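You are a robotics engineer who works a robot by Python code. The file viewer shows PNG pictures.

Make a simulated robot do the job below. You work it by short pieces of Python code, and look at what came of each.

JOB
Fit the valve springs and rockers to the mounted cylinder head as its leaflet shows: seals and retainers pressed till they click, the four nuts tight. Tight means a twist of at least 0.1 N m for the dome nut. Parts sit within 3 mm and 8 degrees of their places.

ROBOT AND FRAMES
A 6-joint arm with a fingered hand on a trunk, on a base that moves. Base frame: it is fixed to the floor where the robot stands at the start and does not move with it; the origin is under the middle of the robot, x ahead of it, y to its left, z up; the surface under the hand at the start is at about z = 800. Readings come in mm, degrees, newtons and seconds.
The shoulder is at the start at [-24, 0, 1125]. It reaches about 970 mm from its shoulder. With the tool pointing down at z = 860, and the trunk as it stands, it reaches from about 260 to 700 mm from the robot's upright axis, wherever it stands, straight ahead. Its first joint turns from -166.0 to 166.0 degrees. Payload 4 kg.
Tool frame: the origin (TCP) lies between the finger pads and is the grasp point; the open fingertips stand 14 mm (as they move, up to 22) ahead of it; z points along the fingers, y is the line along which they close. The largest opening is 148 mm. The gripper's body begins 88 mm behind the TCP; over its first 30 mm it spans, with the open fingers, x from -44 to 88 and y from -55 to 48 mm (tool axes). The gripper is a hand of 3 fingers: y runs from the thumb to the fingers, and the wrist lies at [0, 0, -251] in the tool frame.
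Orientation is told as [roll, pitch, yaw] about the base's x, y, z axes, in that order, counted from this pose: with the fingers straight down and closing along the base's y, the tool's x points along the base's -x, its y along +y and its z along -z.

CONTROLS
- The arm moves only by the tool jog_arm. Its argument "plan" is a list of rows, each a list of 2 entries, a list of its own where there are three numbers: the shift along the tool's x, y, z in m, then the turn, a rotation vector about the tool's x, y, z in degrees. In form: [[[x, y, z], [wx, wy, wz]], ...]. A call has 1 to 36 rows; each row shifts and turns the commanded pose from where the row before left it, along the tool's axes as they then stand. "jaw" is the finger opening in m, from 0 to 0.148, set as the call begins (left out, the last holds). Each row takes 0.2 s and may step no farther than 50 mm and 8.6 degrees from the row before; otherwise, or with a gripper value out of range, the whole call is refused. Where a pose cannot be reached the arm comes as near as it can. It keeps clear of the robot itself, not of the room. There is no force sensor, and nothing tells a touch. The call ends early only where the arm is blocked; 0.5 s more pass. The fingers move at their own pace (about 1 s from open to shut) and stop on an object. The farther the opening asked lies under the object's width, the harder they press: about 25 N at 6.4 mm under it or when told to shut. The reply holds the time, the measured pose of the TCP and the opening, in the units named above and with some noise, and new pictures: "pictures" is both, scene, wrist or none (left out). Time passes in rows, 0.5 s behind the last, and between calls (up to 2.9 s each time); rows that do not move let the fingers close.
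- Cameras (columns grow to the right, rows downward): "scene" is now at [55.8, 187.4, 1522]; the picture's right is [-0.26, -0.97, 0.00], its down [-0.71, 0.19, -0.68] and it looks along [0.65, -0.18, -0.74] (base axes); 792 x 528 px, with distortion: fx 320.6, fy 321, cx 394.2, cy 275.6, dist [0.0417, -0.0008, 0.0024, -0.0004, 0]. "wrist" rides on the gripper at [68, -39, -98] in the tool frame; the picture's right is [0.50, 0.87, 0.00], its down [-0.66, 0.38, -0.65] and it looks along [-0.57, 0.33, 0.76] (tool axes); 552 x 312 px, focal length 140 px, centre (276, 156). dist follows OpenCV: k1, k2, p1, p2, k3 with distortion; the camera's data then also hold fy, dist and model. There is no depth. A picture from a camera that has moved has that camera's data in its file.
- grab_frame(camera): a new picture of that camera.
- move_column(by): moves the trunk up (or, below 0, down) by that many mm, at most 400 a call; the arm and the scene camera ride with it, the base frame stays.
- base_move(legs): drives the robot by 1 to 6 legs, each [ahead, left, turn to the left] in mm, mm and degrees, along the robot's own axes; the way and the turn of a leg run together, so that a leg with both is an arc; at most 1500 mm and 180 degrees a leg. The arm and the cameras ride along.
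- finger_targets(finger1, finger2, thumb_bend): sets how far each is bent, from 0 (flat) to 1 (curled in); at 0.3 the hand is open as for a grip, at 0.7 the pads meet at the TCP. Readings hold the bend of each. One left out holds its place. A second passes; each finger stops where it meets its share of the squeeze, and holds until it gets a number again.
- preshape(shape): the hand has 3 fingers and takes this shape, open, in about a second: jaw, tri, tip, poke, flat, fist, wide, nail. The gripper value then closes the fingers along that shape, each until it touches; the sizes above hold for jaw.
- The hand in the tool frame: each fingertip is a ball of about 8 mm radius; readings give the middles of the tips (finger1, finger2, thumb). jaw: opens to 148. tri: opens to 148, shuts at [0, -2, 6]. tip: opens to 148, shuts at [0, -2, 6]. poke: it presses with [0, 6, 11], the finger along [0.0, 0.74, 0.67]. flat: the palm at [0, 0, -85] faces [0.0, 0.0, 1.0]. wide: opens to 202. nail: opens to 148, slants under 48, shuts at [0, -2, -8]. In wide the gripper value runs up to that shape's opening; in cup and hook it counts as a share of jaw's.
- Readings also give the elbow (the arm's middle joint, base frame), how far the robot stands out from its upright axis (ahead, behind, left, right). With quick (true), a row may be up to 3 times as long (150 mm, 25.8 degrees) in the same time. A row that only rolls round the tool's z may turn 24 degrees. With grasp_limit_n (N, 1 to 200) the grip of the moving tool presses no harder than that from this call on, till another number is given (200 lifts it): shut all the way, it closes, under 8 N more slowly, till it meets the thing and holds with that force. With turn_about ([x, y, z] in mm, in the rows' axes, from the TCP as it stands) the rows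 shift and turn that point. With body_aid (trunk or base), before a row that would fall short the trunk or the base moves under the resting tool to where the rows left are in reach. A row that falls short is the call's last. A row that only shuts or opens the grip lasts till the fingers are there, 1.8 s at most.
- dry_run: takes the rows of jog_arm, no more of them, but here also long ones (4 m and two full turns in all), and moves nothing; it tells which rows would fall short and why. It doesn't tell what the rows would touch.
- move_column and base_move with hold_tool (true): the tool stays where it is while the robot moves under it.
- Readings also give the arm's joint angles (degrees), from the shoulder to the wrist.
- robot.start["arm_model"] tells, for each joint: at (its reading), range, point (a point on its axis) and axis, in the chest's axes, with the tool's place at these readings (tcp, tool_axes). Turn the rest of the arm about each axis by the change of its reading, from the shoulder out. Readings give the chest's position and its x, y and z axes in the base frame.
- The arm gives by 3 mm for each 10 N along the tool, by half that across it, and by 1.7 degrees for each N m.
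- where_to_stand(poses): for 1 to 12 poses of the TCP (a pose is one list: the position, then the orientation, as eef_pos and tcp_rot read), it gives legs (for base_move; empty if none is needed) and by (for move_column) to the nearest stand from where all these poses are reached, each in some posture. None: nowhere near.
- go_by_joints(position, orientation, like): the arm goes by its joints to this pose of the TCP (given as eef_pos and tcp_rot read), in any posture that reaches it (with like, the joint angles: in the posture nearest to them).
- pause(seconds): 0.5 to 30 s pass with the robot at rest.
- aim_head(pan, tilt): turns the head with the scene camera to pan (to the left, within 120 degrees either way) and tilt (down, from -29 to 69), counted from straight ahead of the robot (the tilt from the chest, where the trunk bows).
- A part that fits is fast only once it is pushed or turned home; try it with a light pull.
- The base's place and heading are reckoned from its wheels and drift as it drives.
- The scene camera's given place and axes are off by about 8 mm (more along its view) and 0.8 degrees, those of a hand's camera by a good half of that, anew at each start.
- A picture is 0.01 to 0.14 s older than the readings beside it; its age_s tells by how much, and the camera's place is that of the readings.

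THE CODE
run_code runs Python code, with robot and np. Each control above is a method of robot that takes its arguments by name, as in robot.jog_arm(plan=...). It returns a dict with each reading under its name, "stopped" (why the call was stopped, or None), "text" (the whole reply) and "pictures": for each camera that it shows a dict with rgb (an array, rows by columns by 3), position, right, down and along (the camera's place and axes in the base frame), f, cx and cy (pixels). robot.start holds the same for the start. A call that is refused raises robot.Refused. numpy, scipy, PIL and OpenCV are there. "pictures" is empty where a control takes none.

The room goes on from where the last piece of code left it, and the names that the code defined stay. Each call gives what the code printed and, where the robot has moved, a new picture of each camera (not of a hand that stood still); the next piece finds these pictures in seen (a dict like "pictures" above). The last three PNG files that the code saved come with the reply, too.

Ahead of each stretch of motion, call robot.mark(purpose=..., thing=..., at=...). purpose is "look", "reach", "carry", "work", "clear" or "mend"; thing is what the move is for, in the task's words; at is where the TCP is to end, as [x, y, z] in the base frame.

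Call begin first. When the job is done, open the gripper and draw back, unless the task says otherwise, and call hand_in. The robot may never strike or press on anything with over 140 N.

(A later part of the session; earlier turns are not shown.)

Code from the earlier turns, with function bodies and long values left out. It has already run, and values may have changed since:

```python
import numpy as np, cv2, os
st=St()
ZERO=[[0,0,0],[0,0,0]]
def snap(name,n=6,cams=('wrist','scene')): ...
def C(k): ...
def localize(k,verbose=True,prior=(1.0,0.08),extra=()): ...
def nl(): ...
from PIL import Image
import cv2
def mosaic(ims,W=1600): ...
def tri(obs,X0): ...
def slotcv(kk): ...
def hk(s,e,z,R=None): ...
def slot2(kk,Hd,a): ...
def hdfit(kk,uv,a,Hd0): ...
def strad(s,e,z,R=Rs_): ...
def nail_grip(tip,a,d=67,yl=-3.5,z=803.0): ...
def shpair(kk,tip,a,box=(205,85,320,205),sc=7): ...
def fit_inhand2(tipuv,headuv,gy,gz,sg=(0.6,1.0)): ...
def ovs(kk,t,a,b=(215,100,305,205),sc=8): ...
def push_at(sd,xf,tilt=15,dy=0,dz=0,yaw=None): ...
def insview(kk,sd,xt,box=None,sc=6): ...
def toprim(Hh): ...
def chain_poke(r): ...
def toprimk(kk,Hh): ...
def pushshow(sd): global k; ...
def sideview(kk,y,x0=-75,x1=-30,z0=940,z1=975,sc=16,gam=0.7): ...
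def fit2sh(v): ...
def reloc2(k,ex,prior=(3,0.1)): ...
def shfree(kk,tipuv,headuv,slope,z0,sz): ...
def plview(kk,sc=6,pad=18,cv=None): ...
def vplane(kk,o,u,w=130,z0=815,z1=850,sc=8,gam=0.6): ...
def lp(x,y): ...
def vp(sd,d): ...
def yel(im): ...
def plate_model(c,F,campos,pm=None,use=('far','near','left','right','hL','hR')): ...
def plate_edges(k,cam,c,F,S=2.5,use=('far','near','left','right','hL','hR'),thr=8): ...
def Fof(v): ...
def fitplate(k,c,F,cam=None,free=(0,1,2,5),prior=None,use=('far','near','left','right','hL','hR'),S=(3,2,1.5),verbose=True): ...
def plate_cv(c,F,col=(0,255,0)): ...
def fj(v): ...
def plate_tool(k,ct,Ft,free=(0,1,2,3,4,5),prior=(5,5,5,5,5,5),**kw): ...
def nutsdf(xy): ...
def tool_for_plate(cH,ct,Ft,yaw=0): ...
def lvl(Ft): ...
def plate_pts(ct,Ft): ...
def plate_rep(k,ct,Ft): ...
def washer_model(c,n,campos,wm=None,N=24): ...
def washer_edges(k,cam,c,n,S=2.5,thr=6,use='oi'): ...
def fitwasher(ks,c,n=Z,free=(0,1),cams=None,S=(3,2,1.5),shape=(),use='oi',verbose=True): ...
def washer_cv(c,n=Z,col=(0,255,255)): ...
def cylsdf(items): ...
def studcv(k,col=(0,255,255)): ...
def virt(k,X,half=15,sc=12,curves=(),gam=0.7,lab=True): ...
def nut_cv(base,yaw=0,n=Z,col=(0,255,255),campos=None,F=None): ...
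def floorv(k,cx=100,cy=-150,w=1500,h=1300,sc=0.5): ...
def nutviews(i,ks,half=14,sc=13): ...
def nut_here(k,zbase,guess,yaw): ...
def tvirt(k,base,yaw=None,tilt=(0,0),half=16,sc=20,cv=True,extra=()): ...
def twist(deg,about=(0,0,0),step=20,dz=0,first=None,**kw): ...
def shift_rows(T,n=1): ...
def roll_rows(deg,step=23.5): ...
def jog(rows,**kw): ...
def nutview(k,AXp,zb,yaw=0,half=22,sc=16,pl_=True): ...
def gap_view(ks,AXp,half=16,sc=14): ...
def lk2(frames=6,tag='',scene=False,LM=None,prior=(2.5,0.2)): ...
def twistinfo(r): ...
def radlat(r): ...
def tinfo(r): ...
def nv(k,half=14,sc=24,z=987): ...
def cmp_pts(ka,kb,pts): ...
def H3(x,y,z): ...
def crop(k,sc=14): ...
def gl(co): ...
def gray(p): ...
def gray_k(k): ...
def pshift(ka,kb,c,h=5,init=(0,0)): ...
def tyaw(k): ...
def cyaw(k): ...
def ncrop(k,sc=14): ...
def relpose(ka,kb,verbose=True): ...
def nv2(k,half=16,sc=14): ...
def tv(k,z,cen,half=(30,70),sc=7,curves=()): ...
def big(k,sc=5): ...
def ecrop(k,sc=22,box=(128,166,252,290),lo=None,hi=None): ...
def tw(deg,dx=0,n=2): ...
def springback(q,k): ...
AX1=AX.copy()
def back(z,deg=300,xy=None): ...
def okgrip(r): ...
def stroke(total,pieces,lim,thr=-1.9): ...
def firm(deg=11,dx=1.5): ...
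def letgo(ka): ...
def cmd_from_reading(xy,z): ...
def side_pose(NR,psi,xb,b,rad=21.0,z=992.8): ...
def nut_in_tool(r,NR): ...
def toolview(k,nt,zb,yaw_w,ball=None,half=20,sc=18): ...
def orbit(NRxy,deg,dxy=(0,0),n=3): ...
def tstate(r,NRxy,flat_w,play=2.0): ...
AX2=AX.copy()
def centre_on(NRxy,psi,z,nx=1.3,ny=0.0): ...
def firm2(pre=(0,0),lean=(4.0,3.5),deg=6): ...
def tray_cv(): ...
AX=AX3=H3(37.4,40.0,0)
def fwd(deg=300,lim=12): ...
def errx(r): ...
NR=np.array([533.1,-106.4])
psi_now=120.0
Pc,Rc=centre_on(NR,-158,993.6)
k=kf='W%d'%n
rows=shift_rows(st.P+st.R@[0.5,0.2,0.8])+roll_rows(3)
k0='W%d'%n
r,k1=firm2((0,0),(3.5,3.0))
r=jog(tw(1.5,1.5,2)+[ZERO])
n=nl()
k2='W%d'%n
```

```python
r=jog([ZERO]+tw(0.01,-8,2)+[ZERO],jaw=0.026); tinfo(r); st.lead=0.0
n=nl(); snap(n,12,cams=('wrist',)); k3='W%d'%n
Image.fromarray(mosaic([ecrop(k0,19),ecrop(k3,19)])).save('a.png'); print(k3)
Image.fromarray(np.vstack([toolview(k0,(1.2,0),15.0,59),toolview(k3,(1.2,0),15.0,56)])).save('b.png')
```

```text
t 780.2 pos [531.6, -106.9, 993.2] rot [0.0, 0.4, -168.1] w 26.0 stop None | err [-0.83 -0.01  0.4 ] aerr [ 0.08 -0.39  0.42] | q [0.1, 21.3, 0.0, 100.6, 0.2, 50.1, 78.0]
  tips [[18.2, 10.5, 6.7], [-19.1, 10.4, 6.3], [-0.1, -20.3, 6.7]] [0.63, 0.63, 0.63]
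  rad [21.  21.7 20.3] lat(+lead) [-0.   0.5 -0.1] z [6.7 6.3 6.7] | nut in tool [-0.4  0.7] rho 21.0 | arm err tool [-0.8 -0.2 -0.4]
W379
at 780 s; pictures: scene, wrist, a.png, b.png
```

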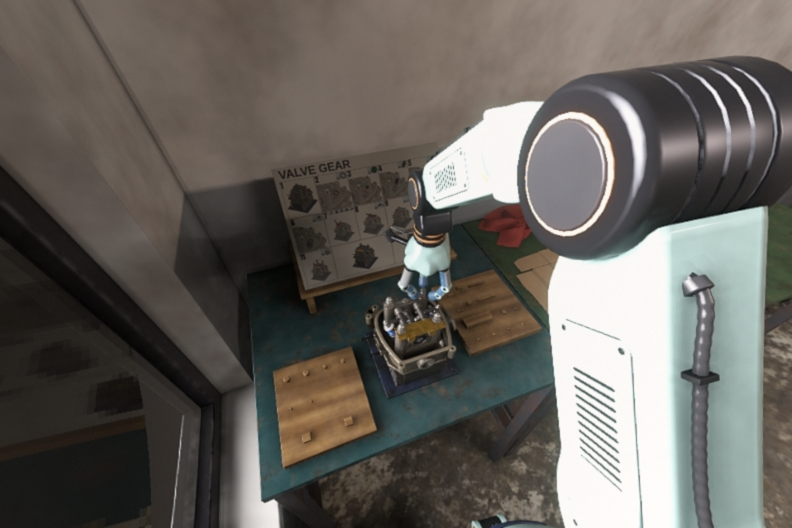

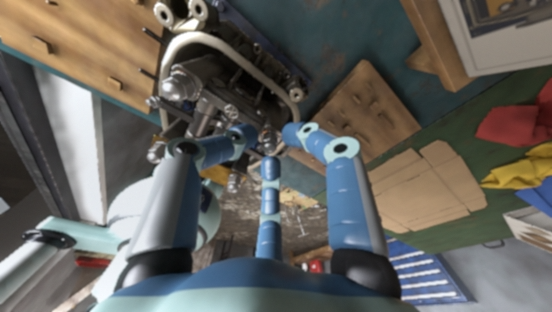

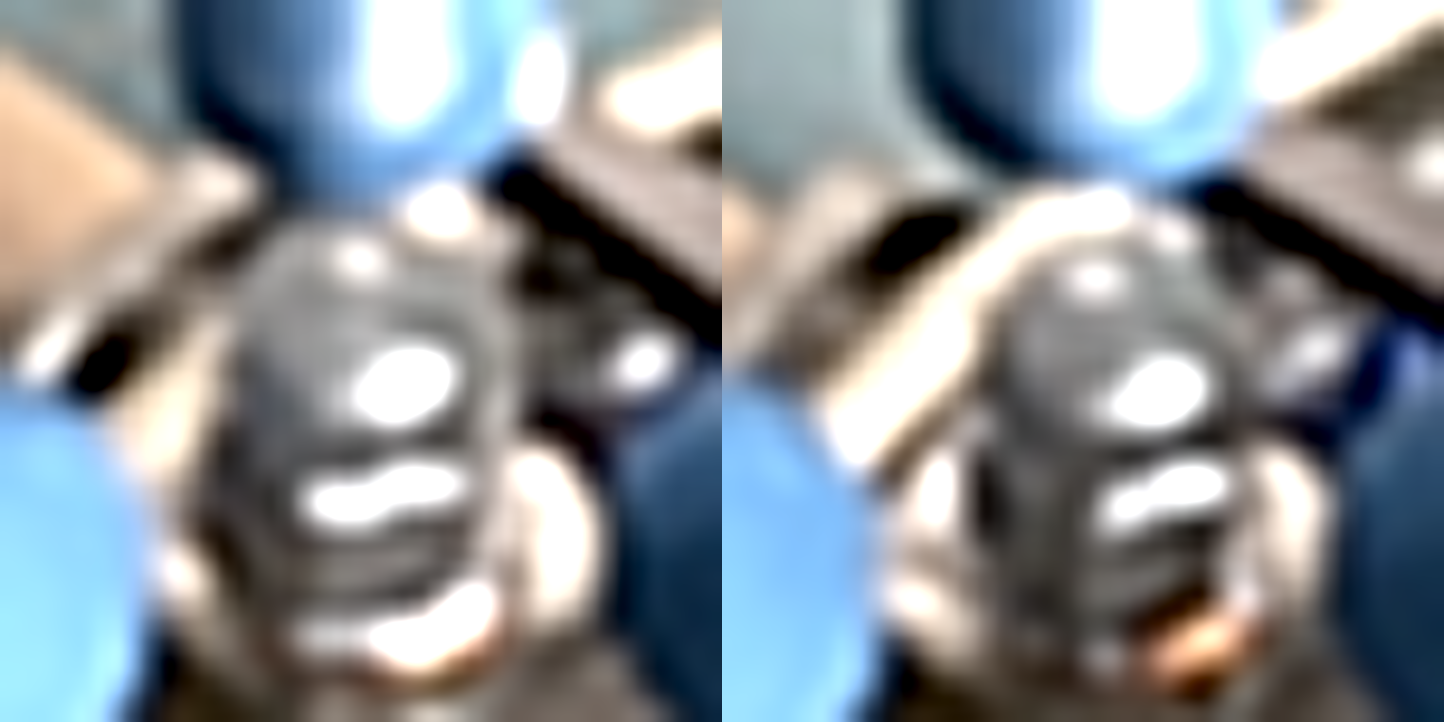

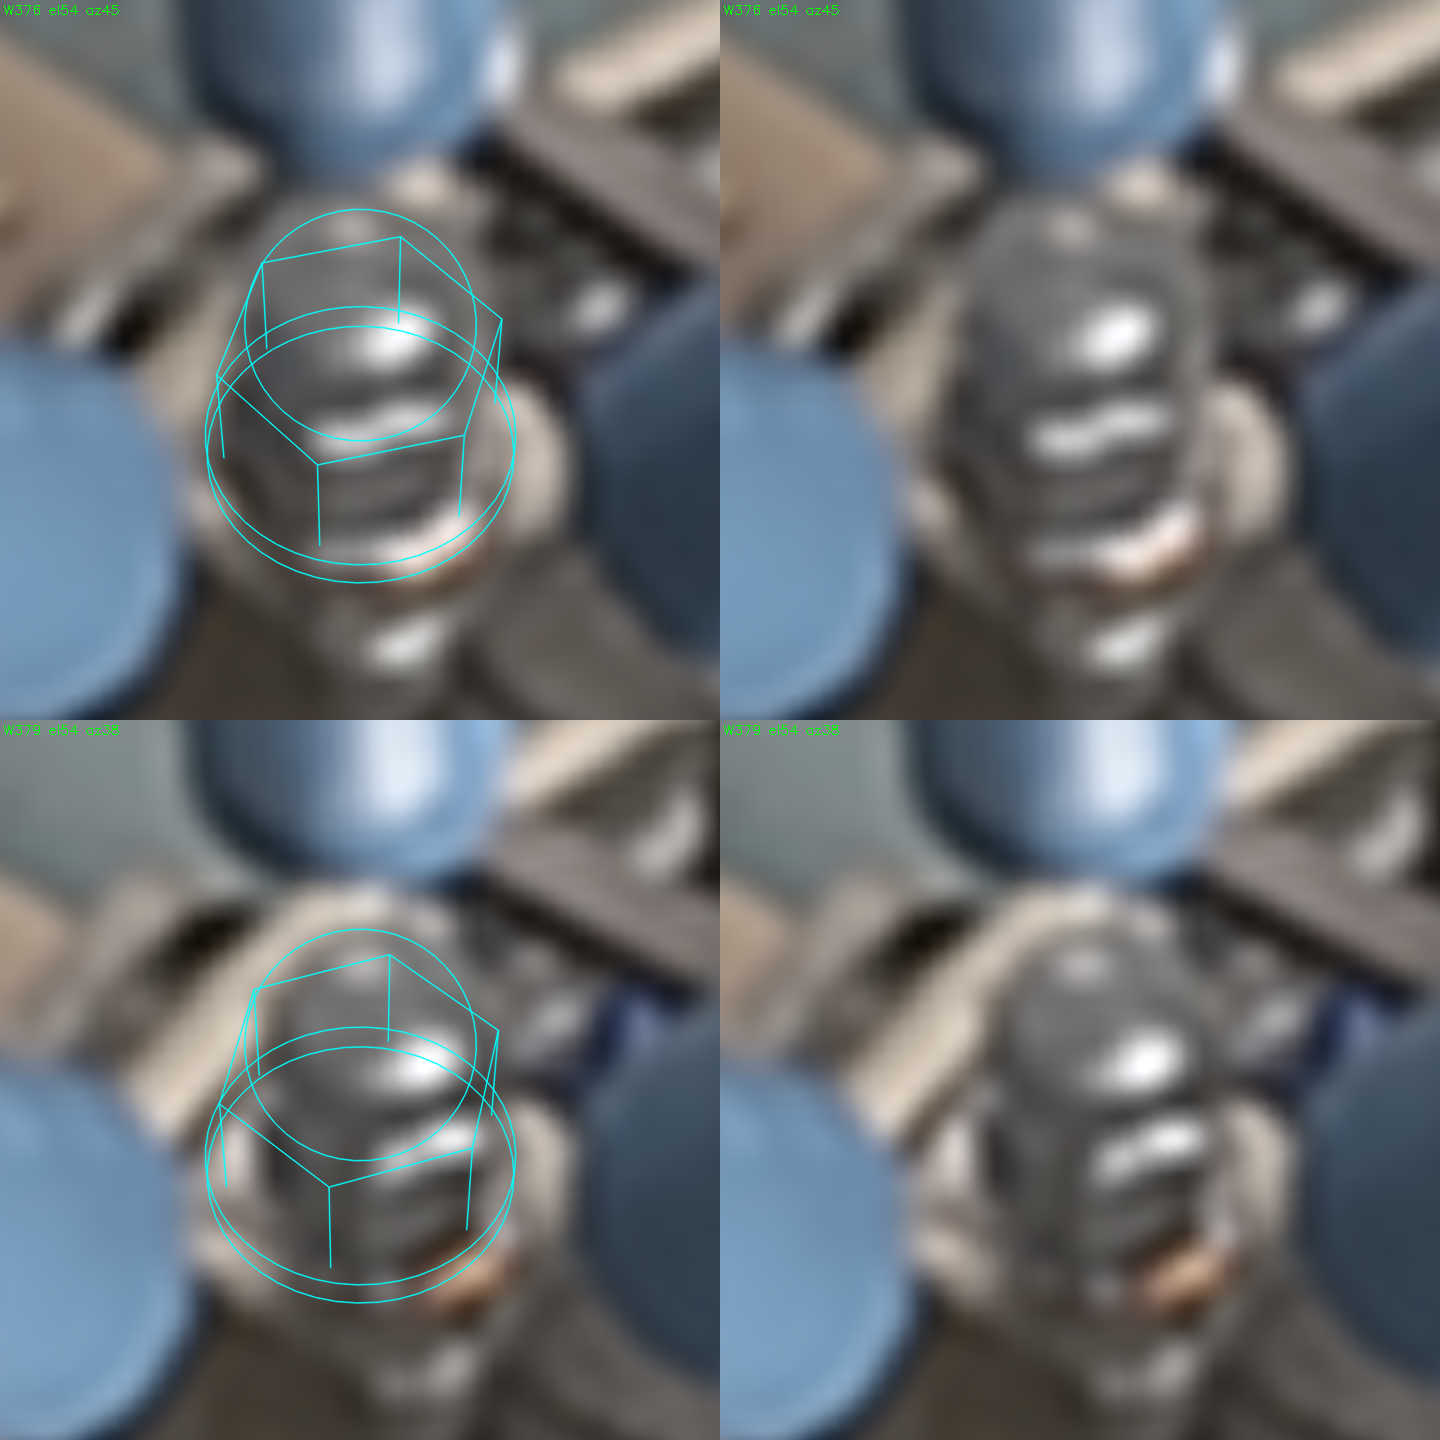

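```python
for k_ in ['W365','W375','W379']:
    try:
        localize(k_,False,(2.5,0.2)); localize(k_,True,(2.5,0.2))
    except Exception as e: print(k_,e)
ims=[]
for k_ in ['W365','W375','W379']:
    ims.append(np.hstack([virt(k_,AX3+[0,0,985],18,14,nut_cv(AX3+[0,0,976.5],56,campos=C(k_)['position'])),virt(k_,AX3+[0,0,985],18,14)]))
Image.fromarray(np.vstack(ims)).save('a.png')
ims=[]
for k_,A,fl in [('W365',AX1,50),('W375',AX2,57),('W375',AX1,50)]:
    ims.append(np.hstack([virt(k_,A+[0,0,985],18,14,nut_cv(A+[0,0,976.5],fl,campos=C(k_)['position'])),virt(k_,A+[0,0,985],18,14)]))
Image.fromarray(np.vstack(ims)).save('b.png')
```

```text
loc W365 [-1.03  2.89 -1.17 -0.45  0.22  0.44] n {'table': 4, 'leaf': 29} med 0.23 sd [0.47 0.86 0.64]
  loc W375 [ 1.13 -0.74  0.1   0.03 -0.01  0.  ] n {'rim': 1, 'table': 2, 'leaf': 2} med 0.12 sd [0.71 0.65 0.74]
  loc W379 [-0.25 -1.4   0.62  0.05  0.04  0.06] n {'rim': 1, 'table': 1} med 0.28 sd [0.78 0.88 1.57]
at 780 s; pictures: a.png, b.png
```

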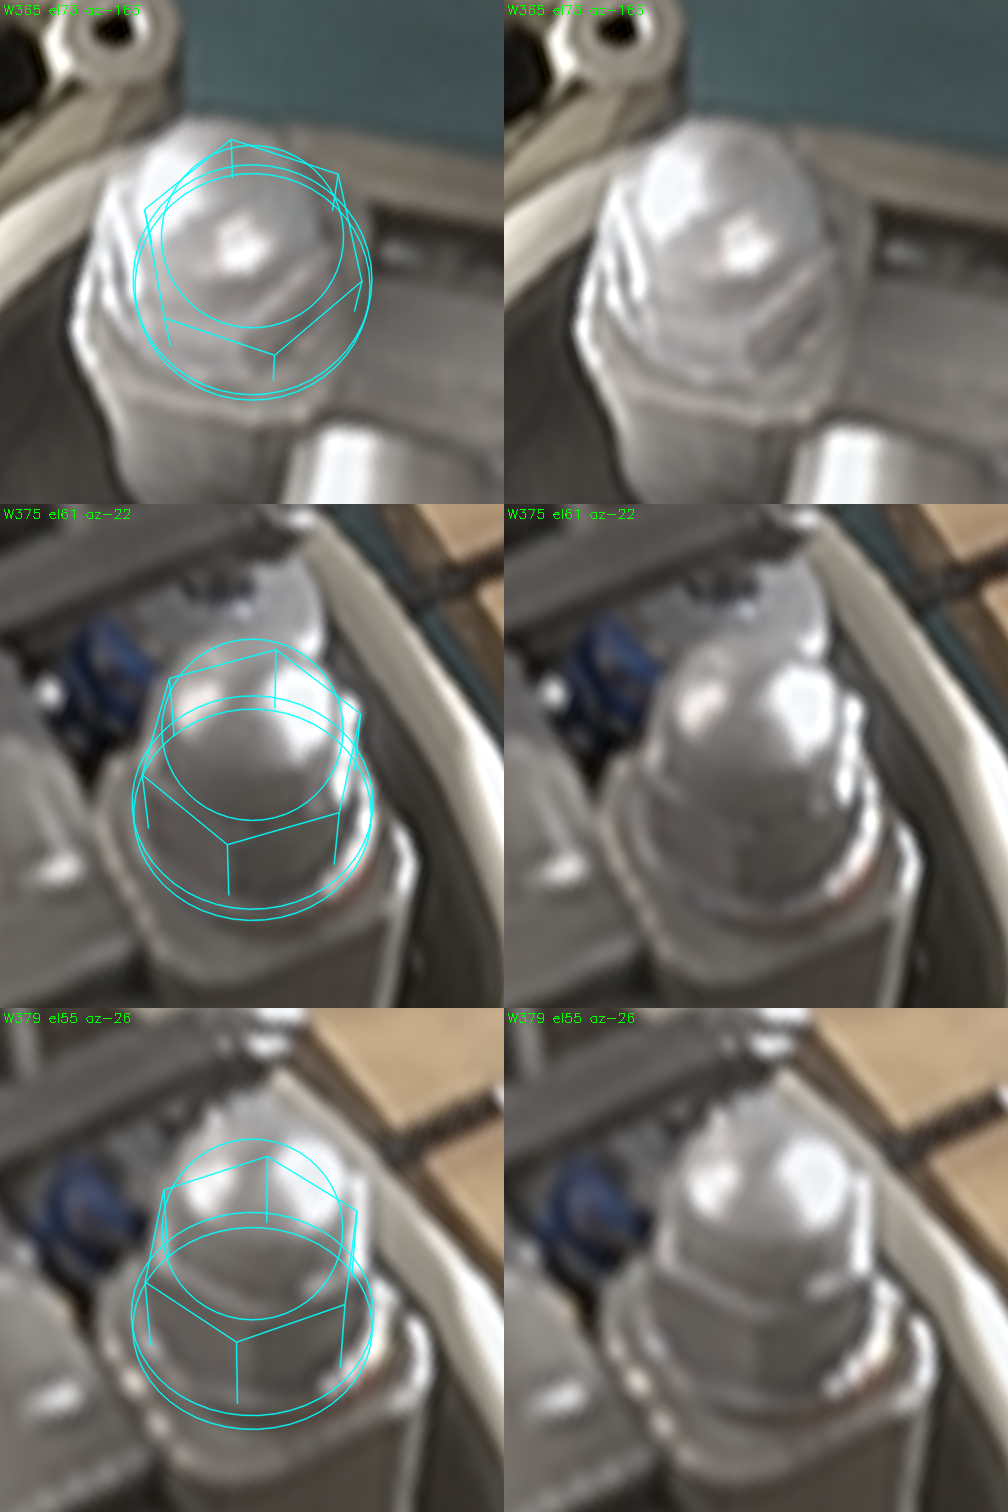

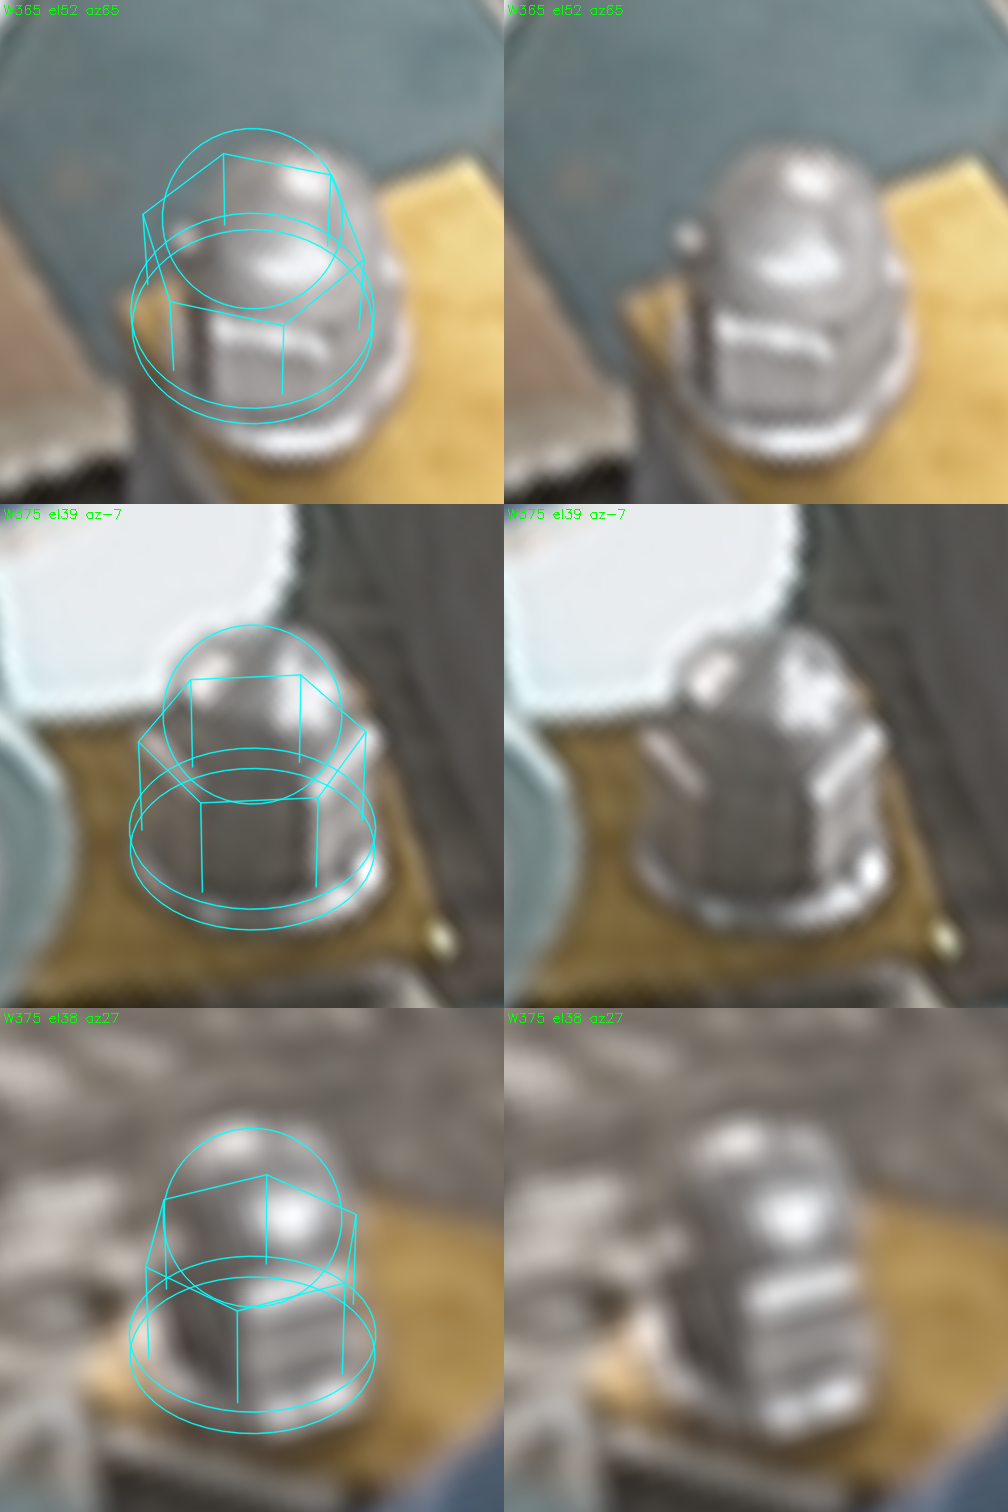

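```python
T=st.P+[0,0,52]
robot.mark(purpose='clear',thing='dome nut 4',at=[float(x) for x in (st.P+[-60,-60,125])])
rows=shift_rows(st.P+[0,0,8])+shift_rows(st.P+[0,0,18])+shift_rows(T)
r=jog(rows)
k=lk2(12,scene=True)
a=np.clip(C(k)['f32'],0,255).astype(np.uint8)
Image.fromarray(a).resize((1656,936),Image.BICUBIC).save('a.png')
Image.fromarray(virt(k,H3(0,0,965),85,7)).save('b.png'); print(k)
```

```text
t 781.2 pos [531.9, -106.5, 1045.8] rot [0.0, 0.5, -168.1] w 26.3 stop None | err [-0.53  0.39  1.  ] aerr [ 0.1  -0.49  0.42] | q [0.0, 17.5, 0.0, 97.2, 0.1, 57.3, 78.2]
  tips [[18.2, 10.5, 6.7], [-19.1, 10.4, 6.3], [-0.1, -20.3, 6.7]] [0.63, 0.63, 0.63]
  loc W380 [-0.68 -0.97 -2.22  0.06  0.07  0.08] n {'rim': 3, 'table': 3, 'leaf': 1} med 0.27 sd [0.7  0.73 0.53]
  true [ 532.63 -104.63 1045.1 ] raw [2.2  1.46 3.5 ]
  TCP H [  37.69  -39.26 1045.1 ] 
W380
at 781 s; pictures: scene, wrist, a.png, b.png
```

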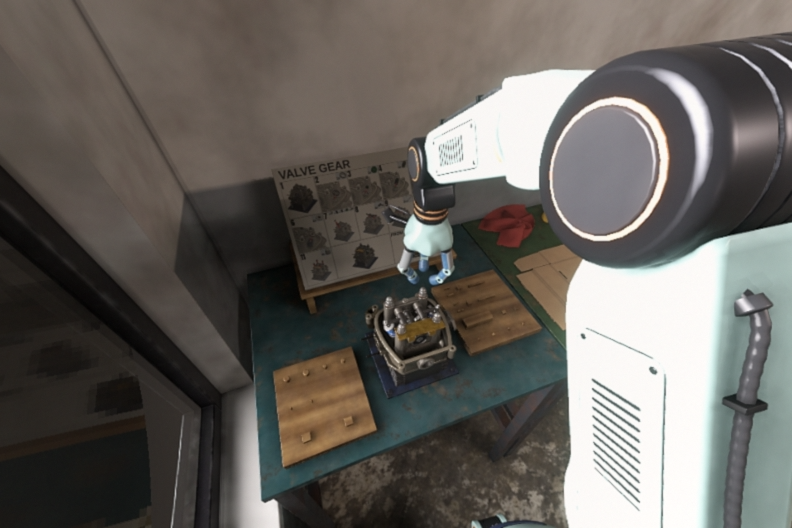

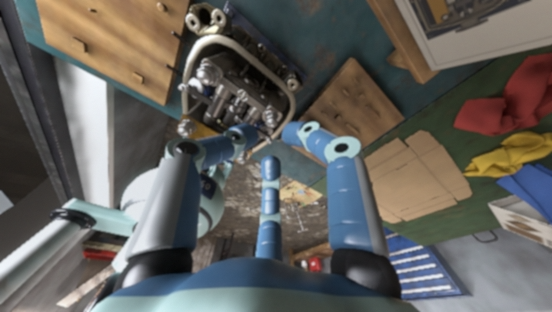

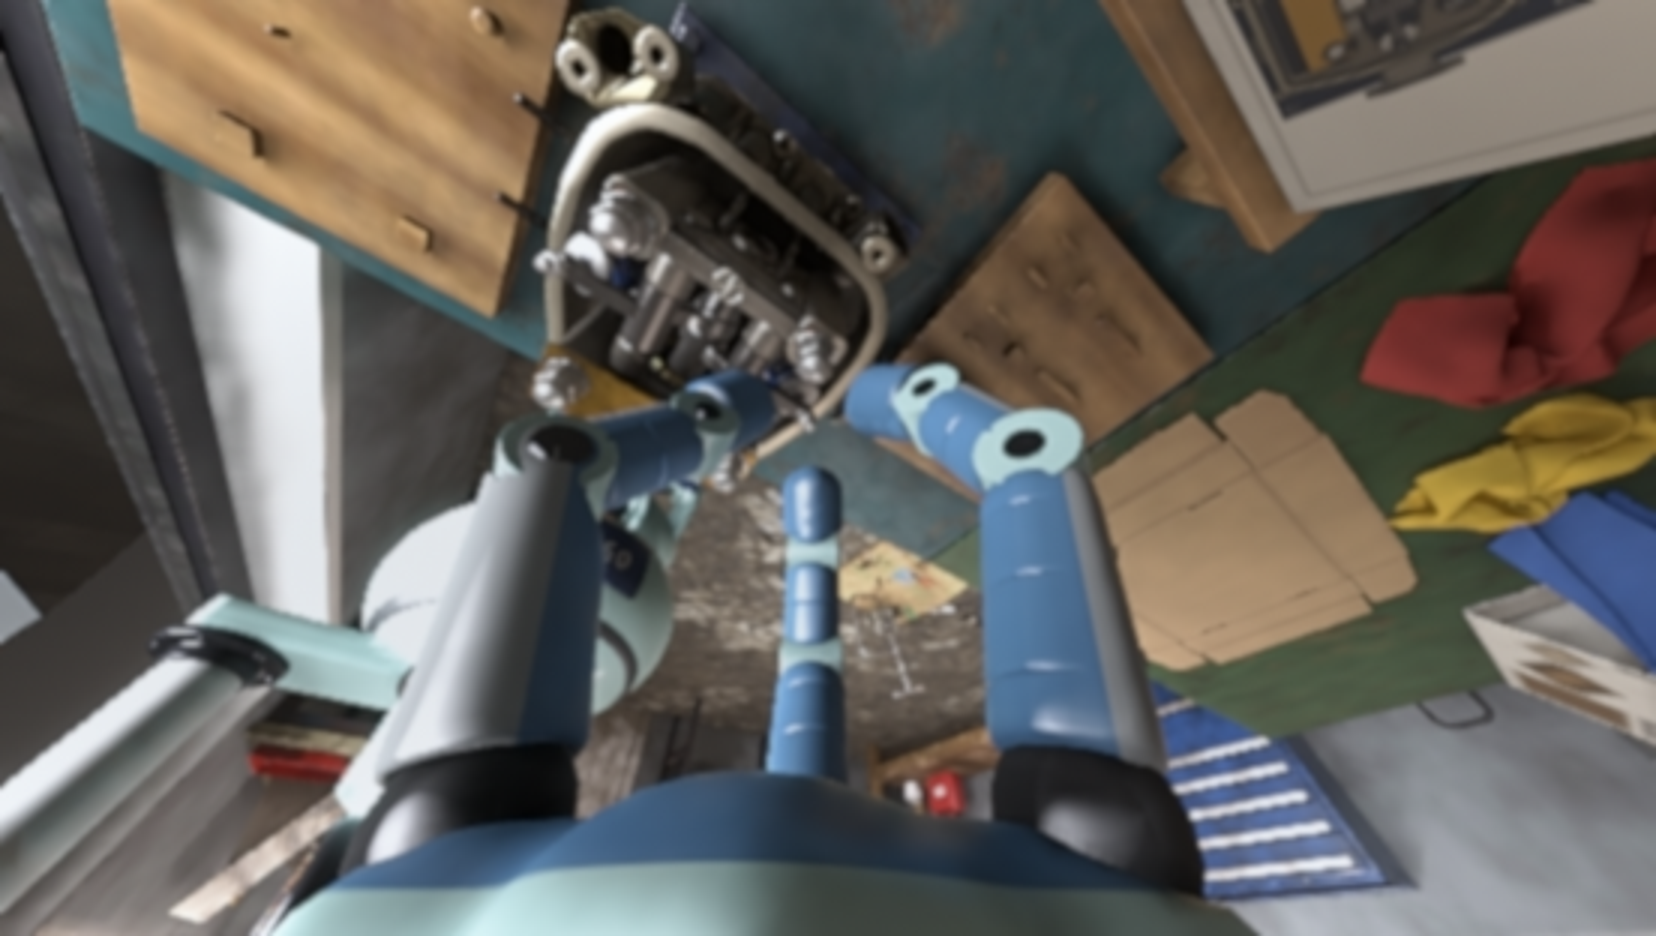

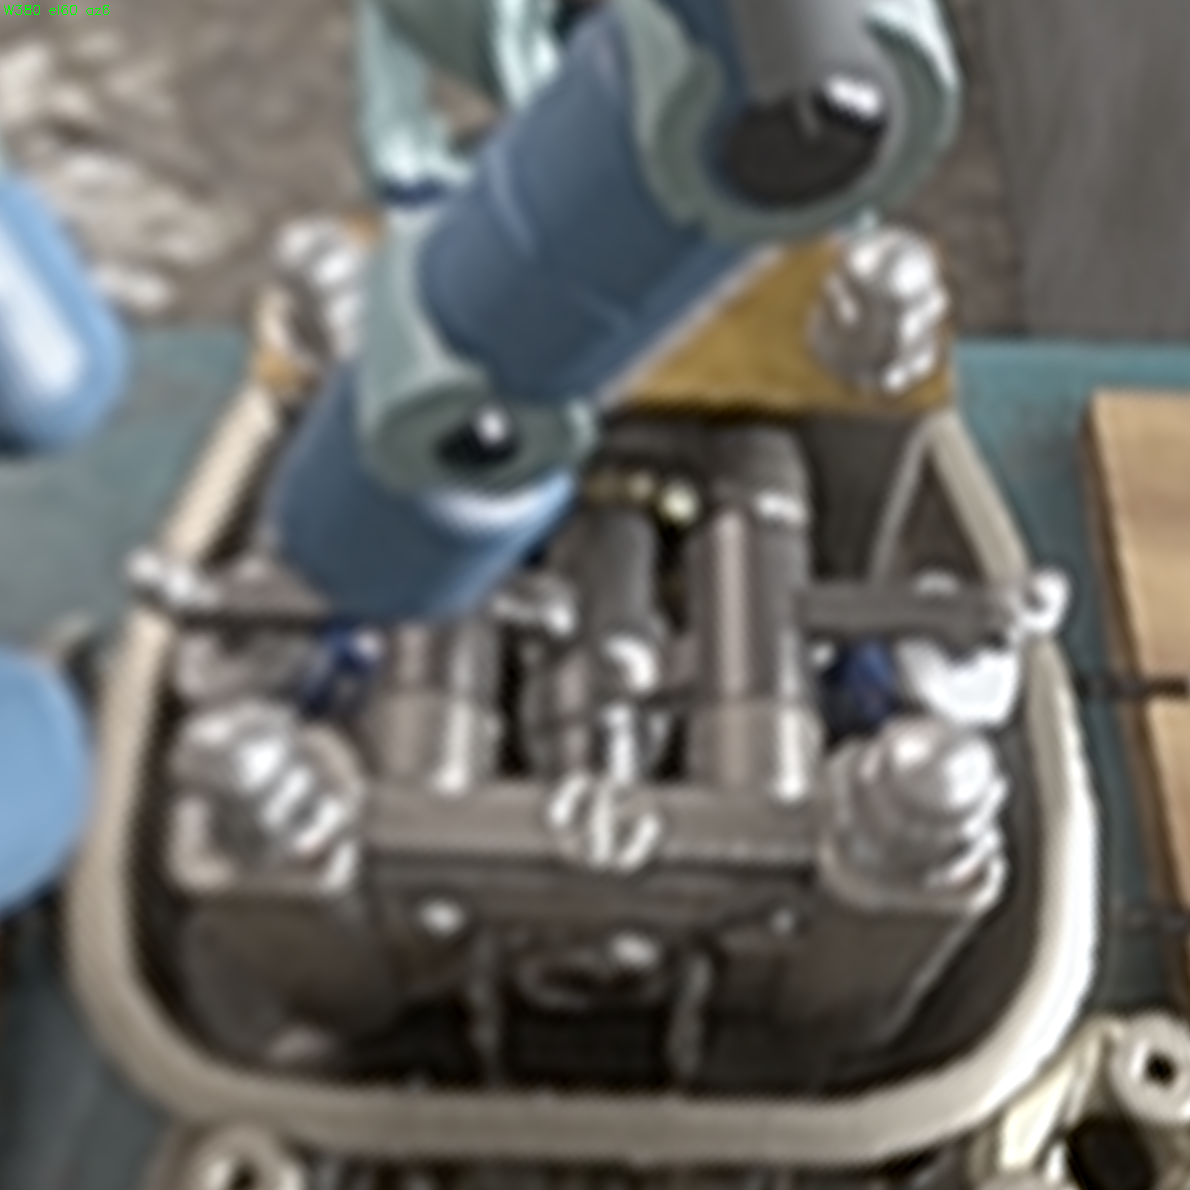

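```python
P0=st.P.copy(); T=P0+[-60,-60,73]
keys=[P0+[-4,-4,25],P0+[-20,-20,50],P0+[-44,-44,66],T]
rows=[]; sP=st.P.copy()
for p in keys: rows+=shift_rows(p)
d=robot.dry_run(plan=rows); print(d['text'][:600])
r=jog(rows,jaw=0.1)
n=nl(); snap(n,14); kw_,ks_='W%d'%n,'S%d'%n
try:
    localize(kw_,False,(2.5,0.2)); localize(kw_,True,(2.5,0.2))
except Exception as e: print(e)
Image.fromarray(virt(kw_,H3(0,0,965),90,6.5)).save('a.png')
a=np.clip(C(ks_)['f32'],0,255).astype(np.uint8)
Image.fromarray(a[140:480,250:570]).resize((1280,1360),Image.BICUBIC).save('b.png'); print(kw_)
```

```text
every row is in reach
fingertips at the last pose, as now bent (base frame): [[491.0, -172.0, 1111.0], [455.0, -180.0, 1111.0], [467.0, -146.0, 1111.0]]
t 782.5 pos [473.1, -163.7, 1115.1] rot [-0.1, 0.5, -168.1] w 98.5 stop None | err [ 0.67  3.19 -2.7 ] aerr [ 0.2  -0.47  0.42] | q [8.2, 5.5, 0.0, 102.5, 1.5, 64.0, 69.4]
  tips [[49.3, 29.5, 6.1], [-50.1, 28.6, 6.6], [0.2, -57.4, 6.9]] [0.43, 0.43, 0.44]
  loc W381 [-1.21 -1.29 -1.61  0.14 -0.06  0.06] n {'rim': 2, 'table': 35} med 0.28 sd [1.03 1.02 0.74]
W381
at 782 s; pictures: scene, wrist, a.png, b.png
```

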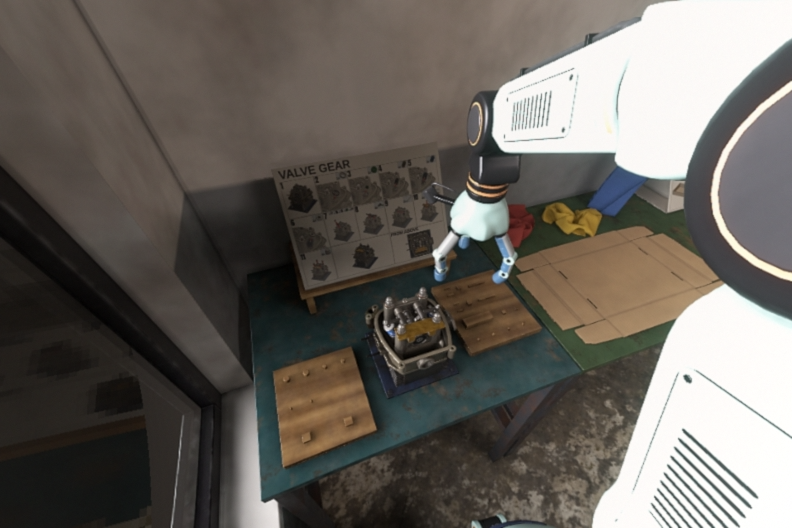

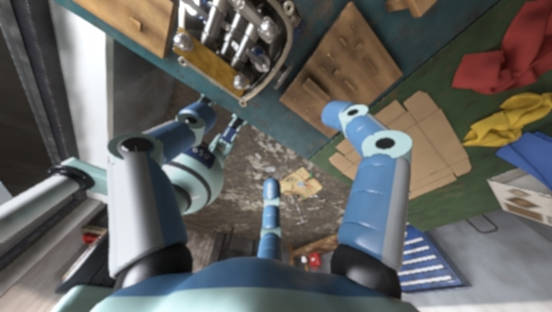

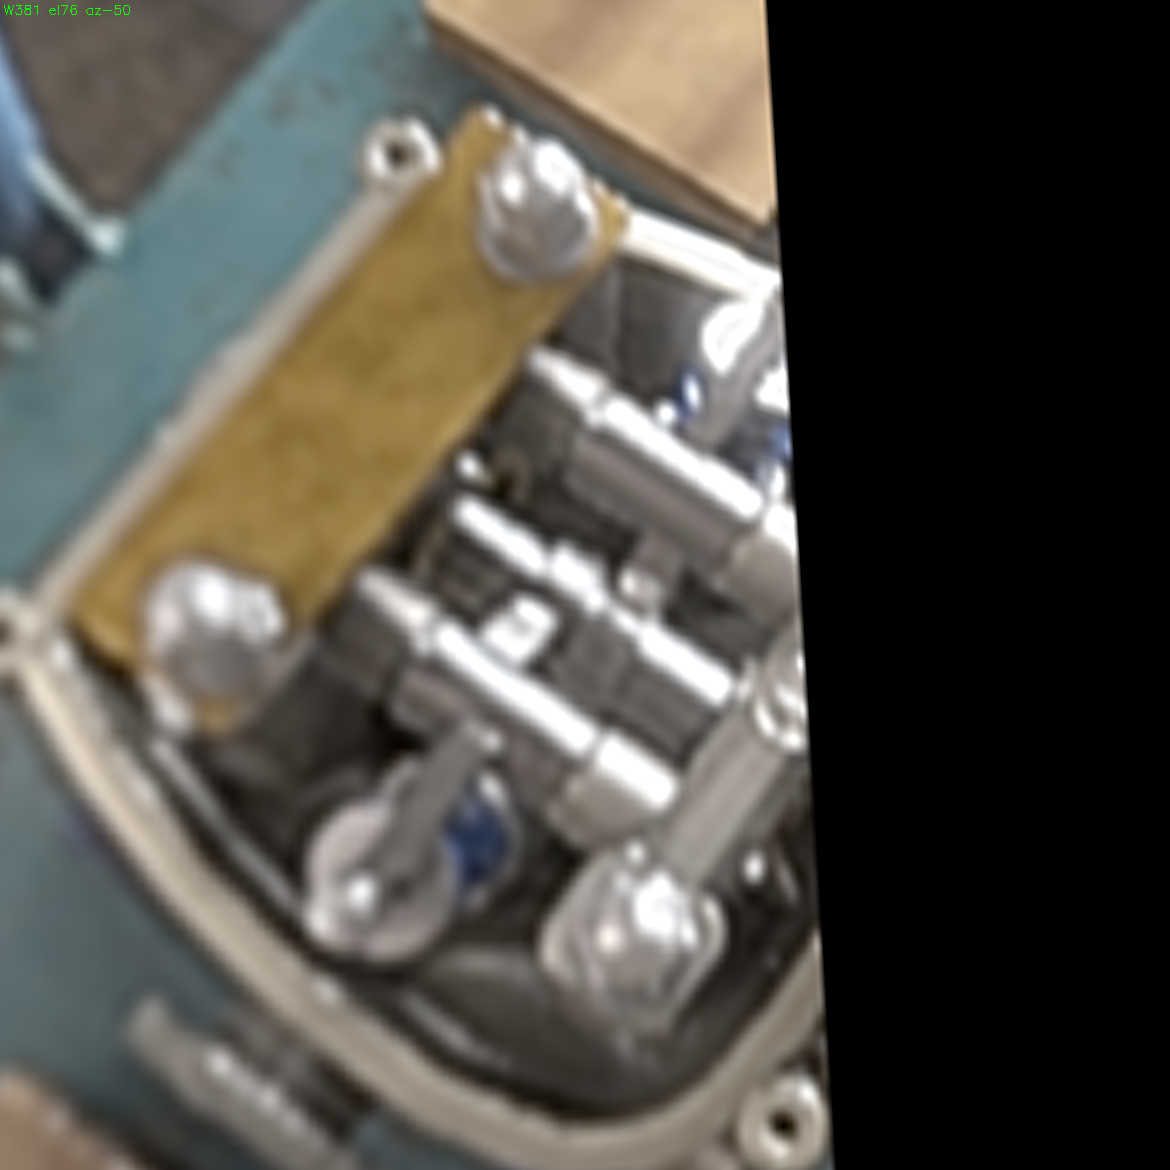

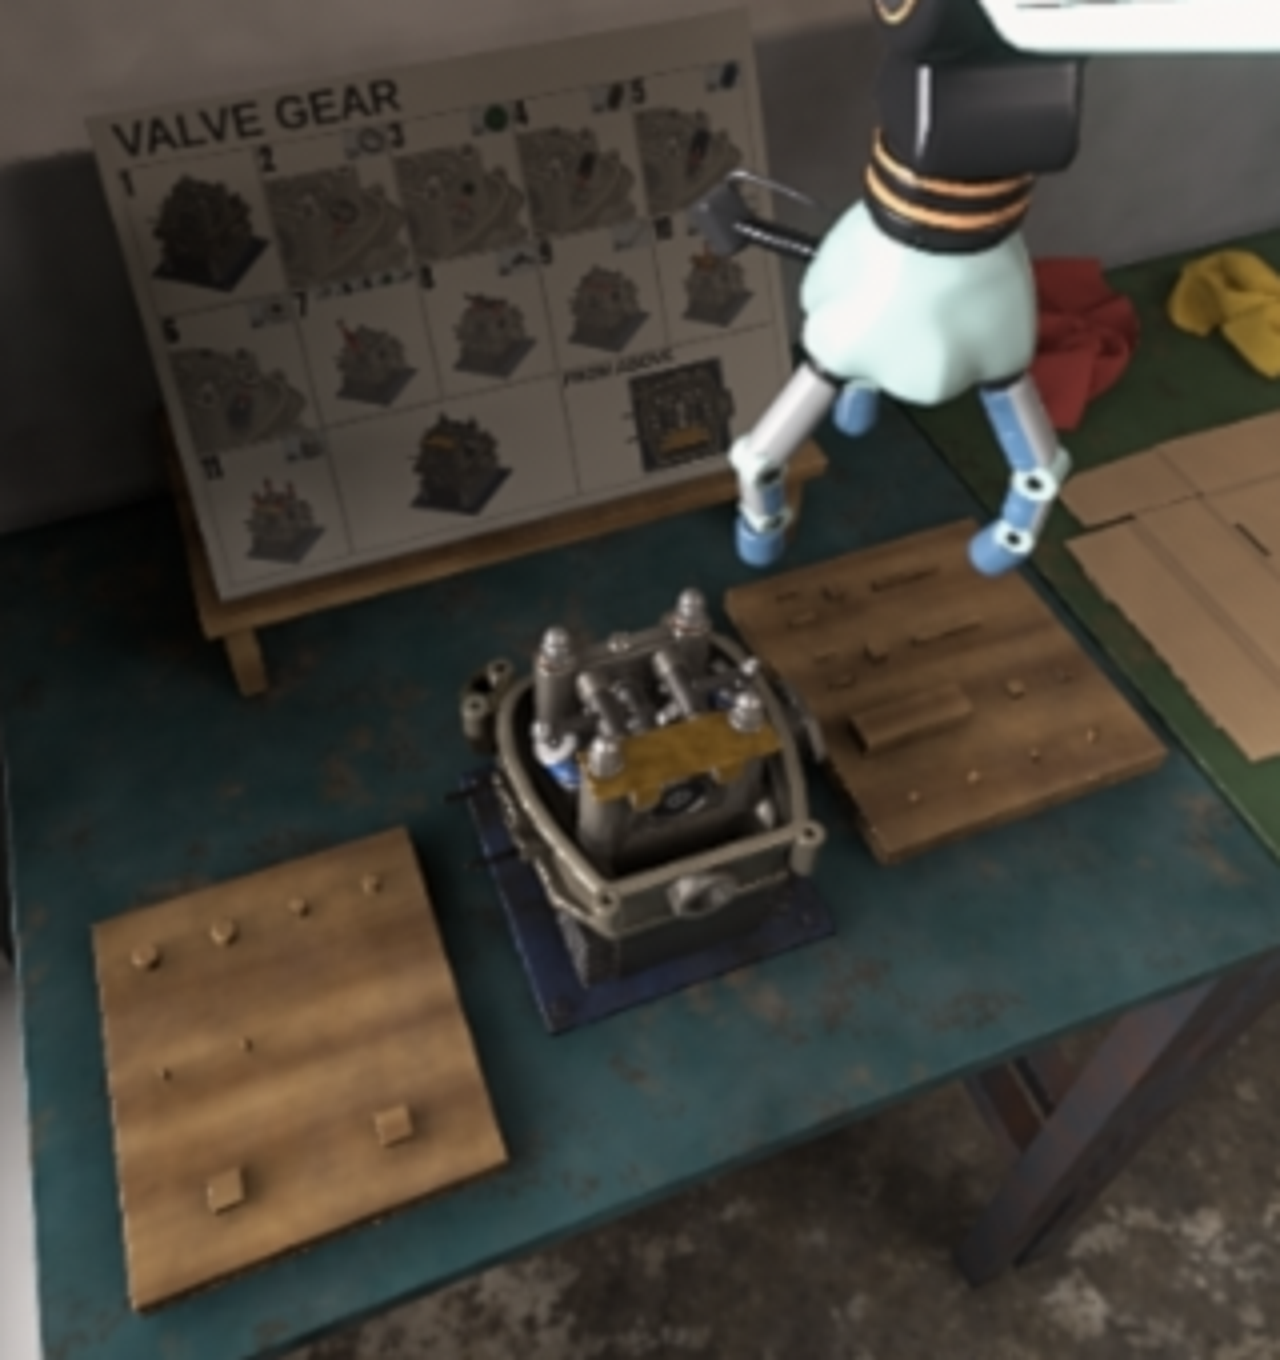

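```python
a=np.clip(C(ks_)['f32'],0,255)
def cr(x0,y0,x1,y1,sc,g=0.7):
    b=a[y0:y1,x0:x1]; b=b/np.percentile(b,99.5)
    return (np.clip(cv2.resize(b.astype(np.float32),None,fx=sc,fy=sc,interpolation=cv2.INTER_CUBIC),0,1)**g*255).astype(np.uint8)
Image.fromarray(cr(270,140,455,295,8)).save('a.png')
Image.fromarray(cr(355,275,465,400,10)).save('b.png')
b=np.clip(C('W363')['f32'],0,255)[::-1,::-1][20:312,370:552]; b=b/np.percentile(b,99)
Image.fromarray((np.clip(cv2.resize(b.astype(np.float32),None,fx=5,fy=5,interpolation=cv2.INTER_CUBIC),0,1)**0.8*255).astype(np.uint8)).save('c.png')
```

```text
at 782 s; pictures: a.png, b.png, c.png
```

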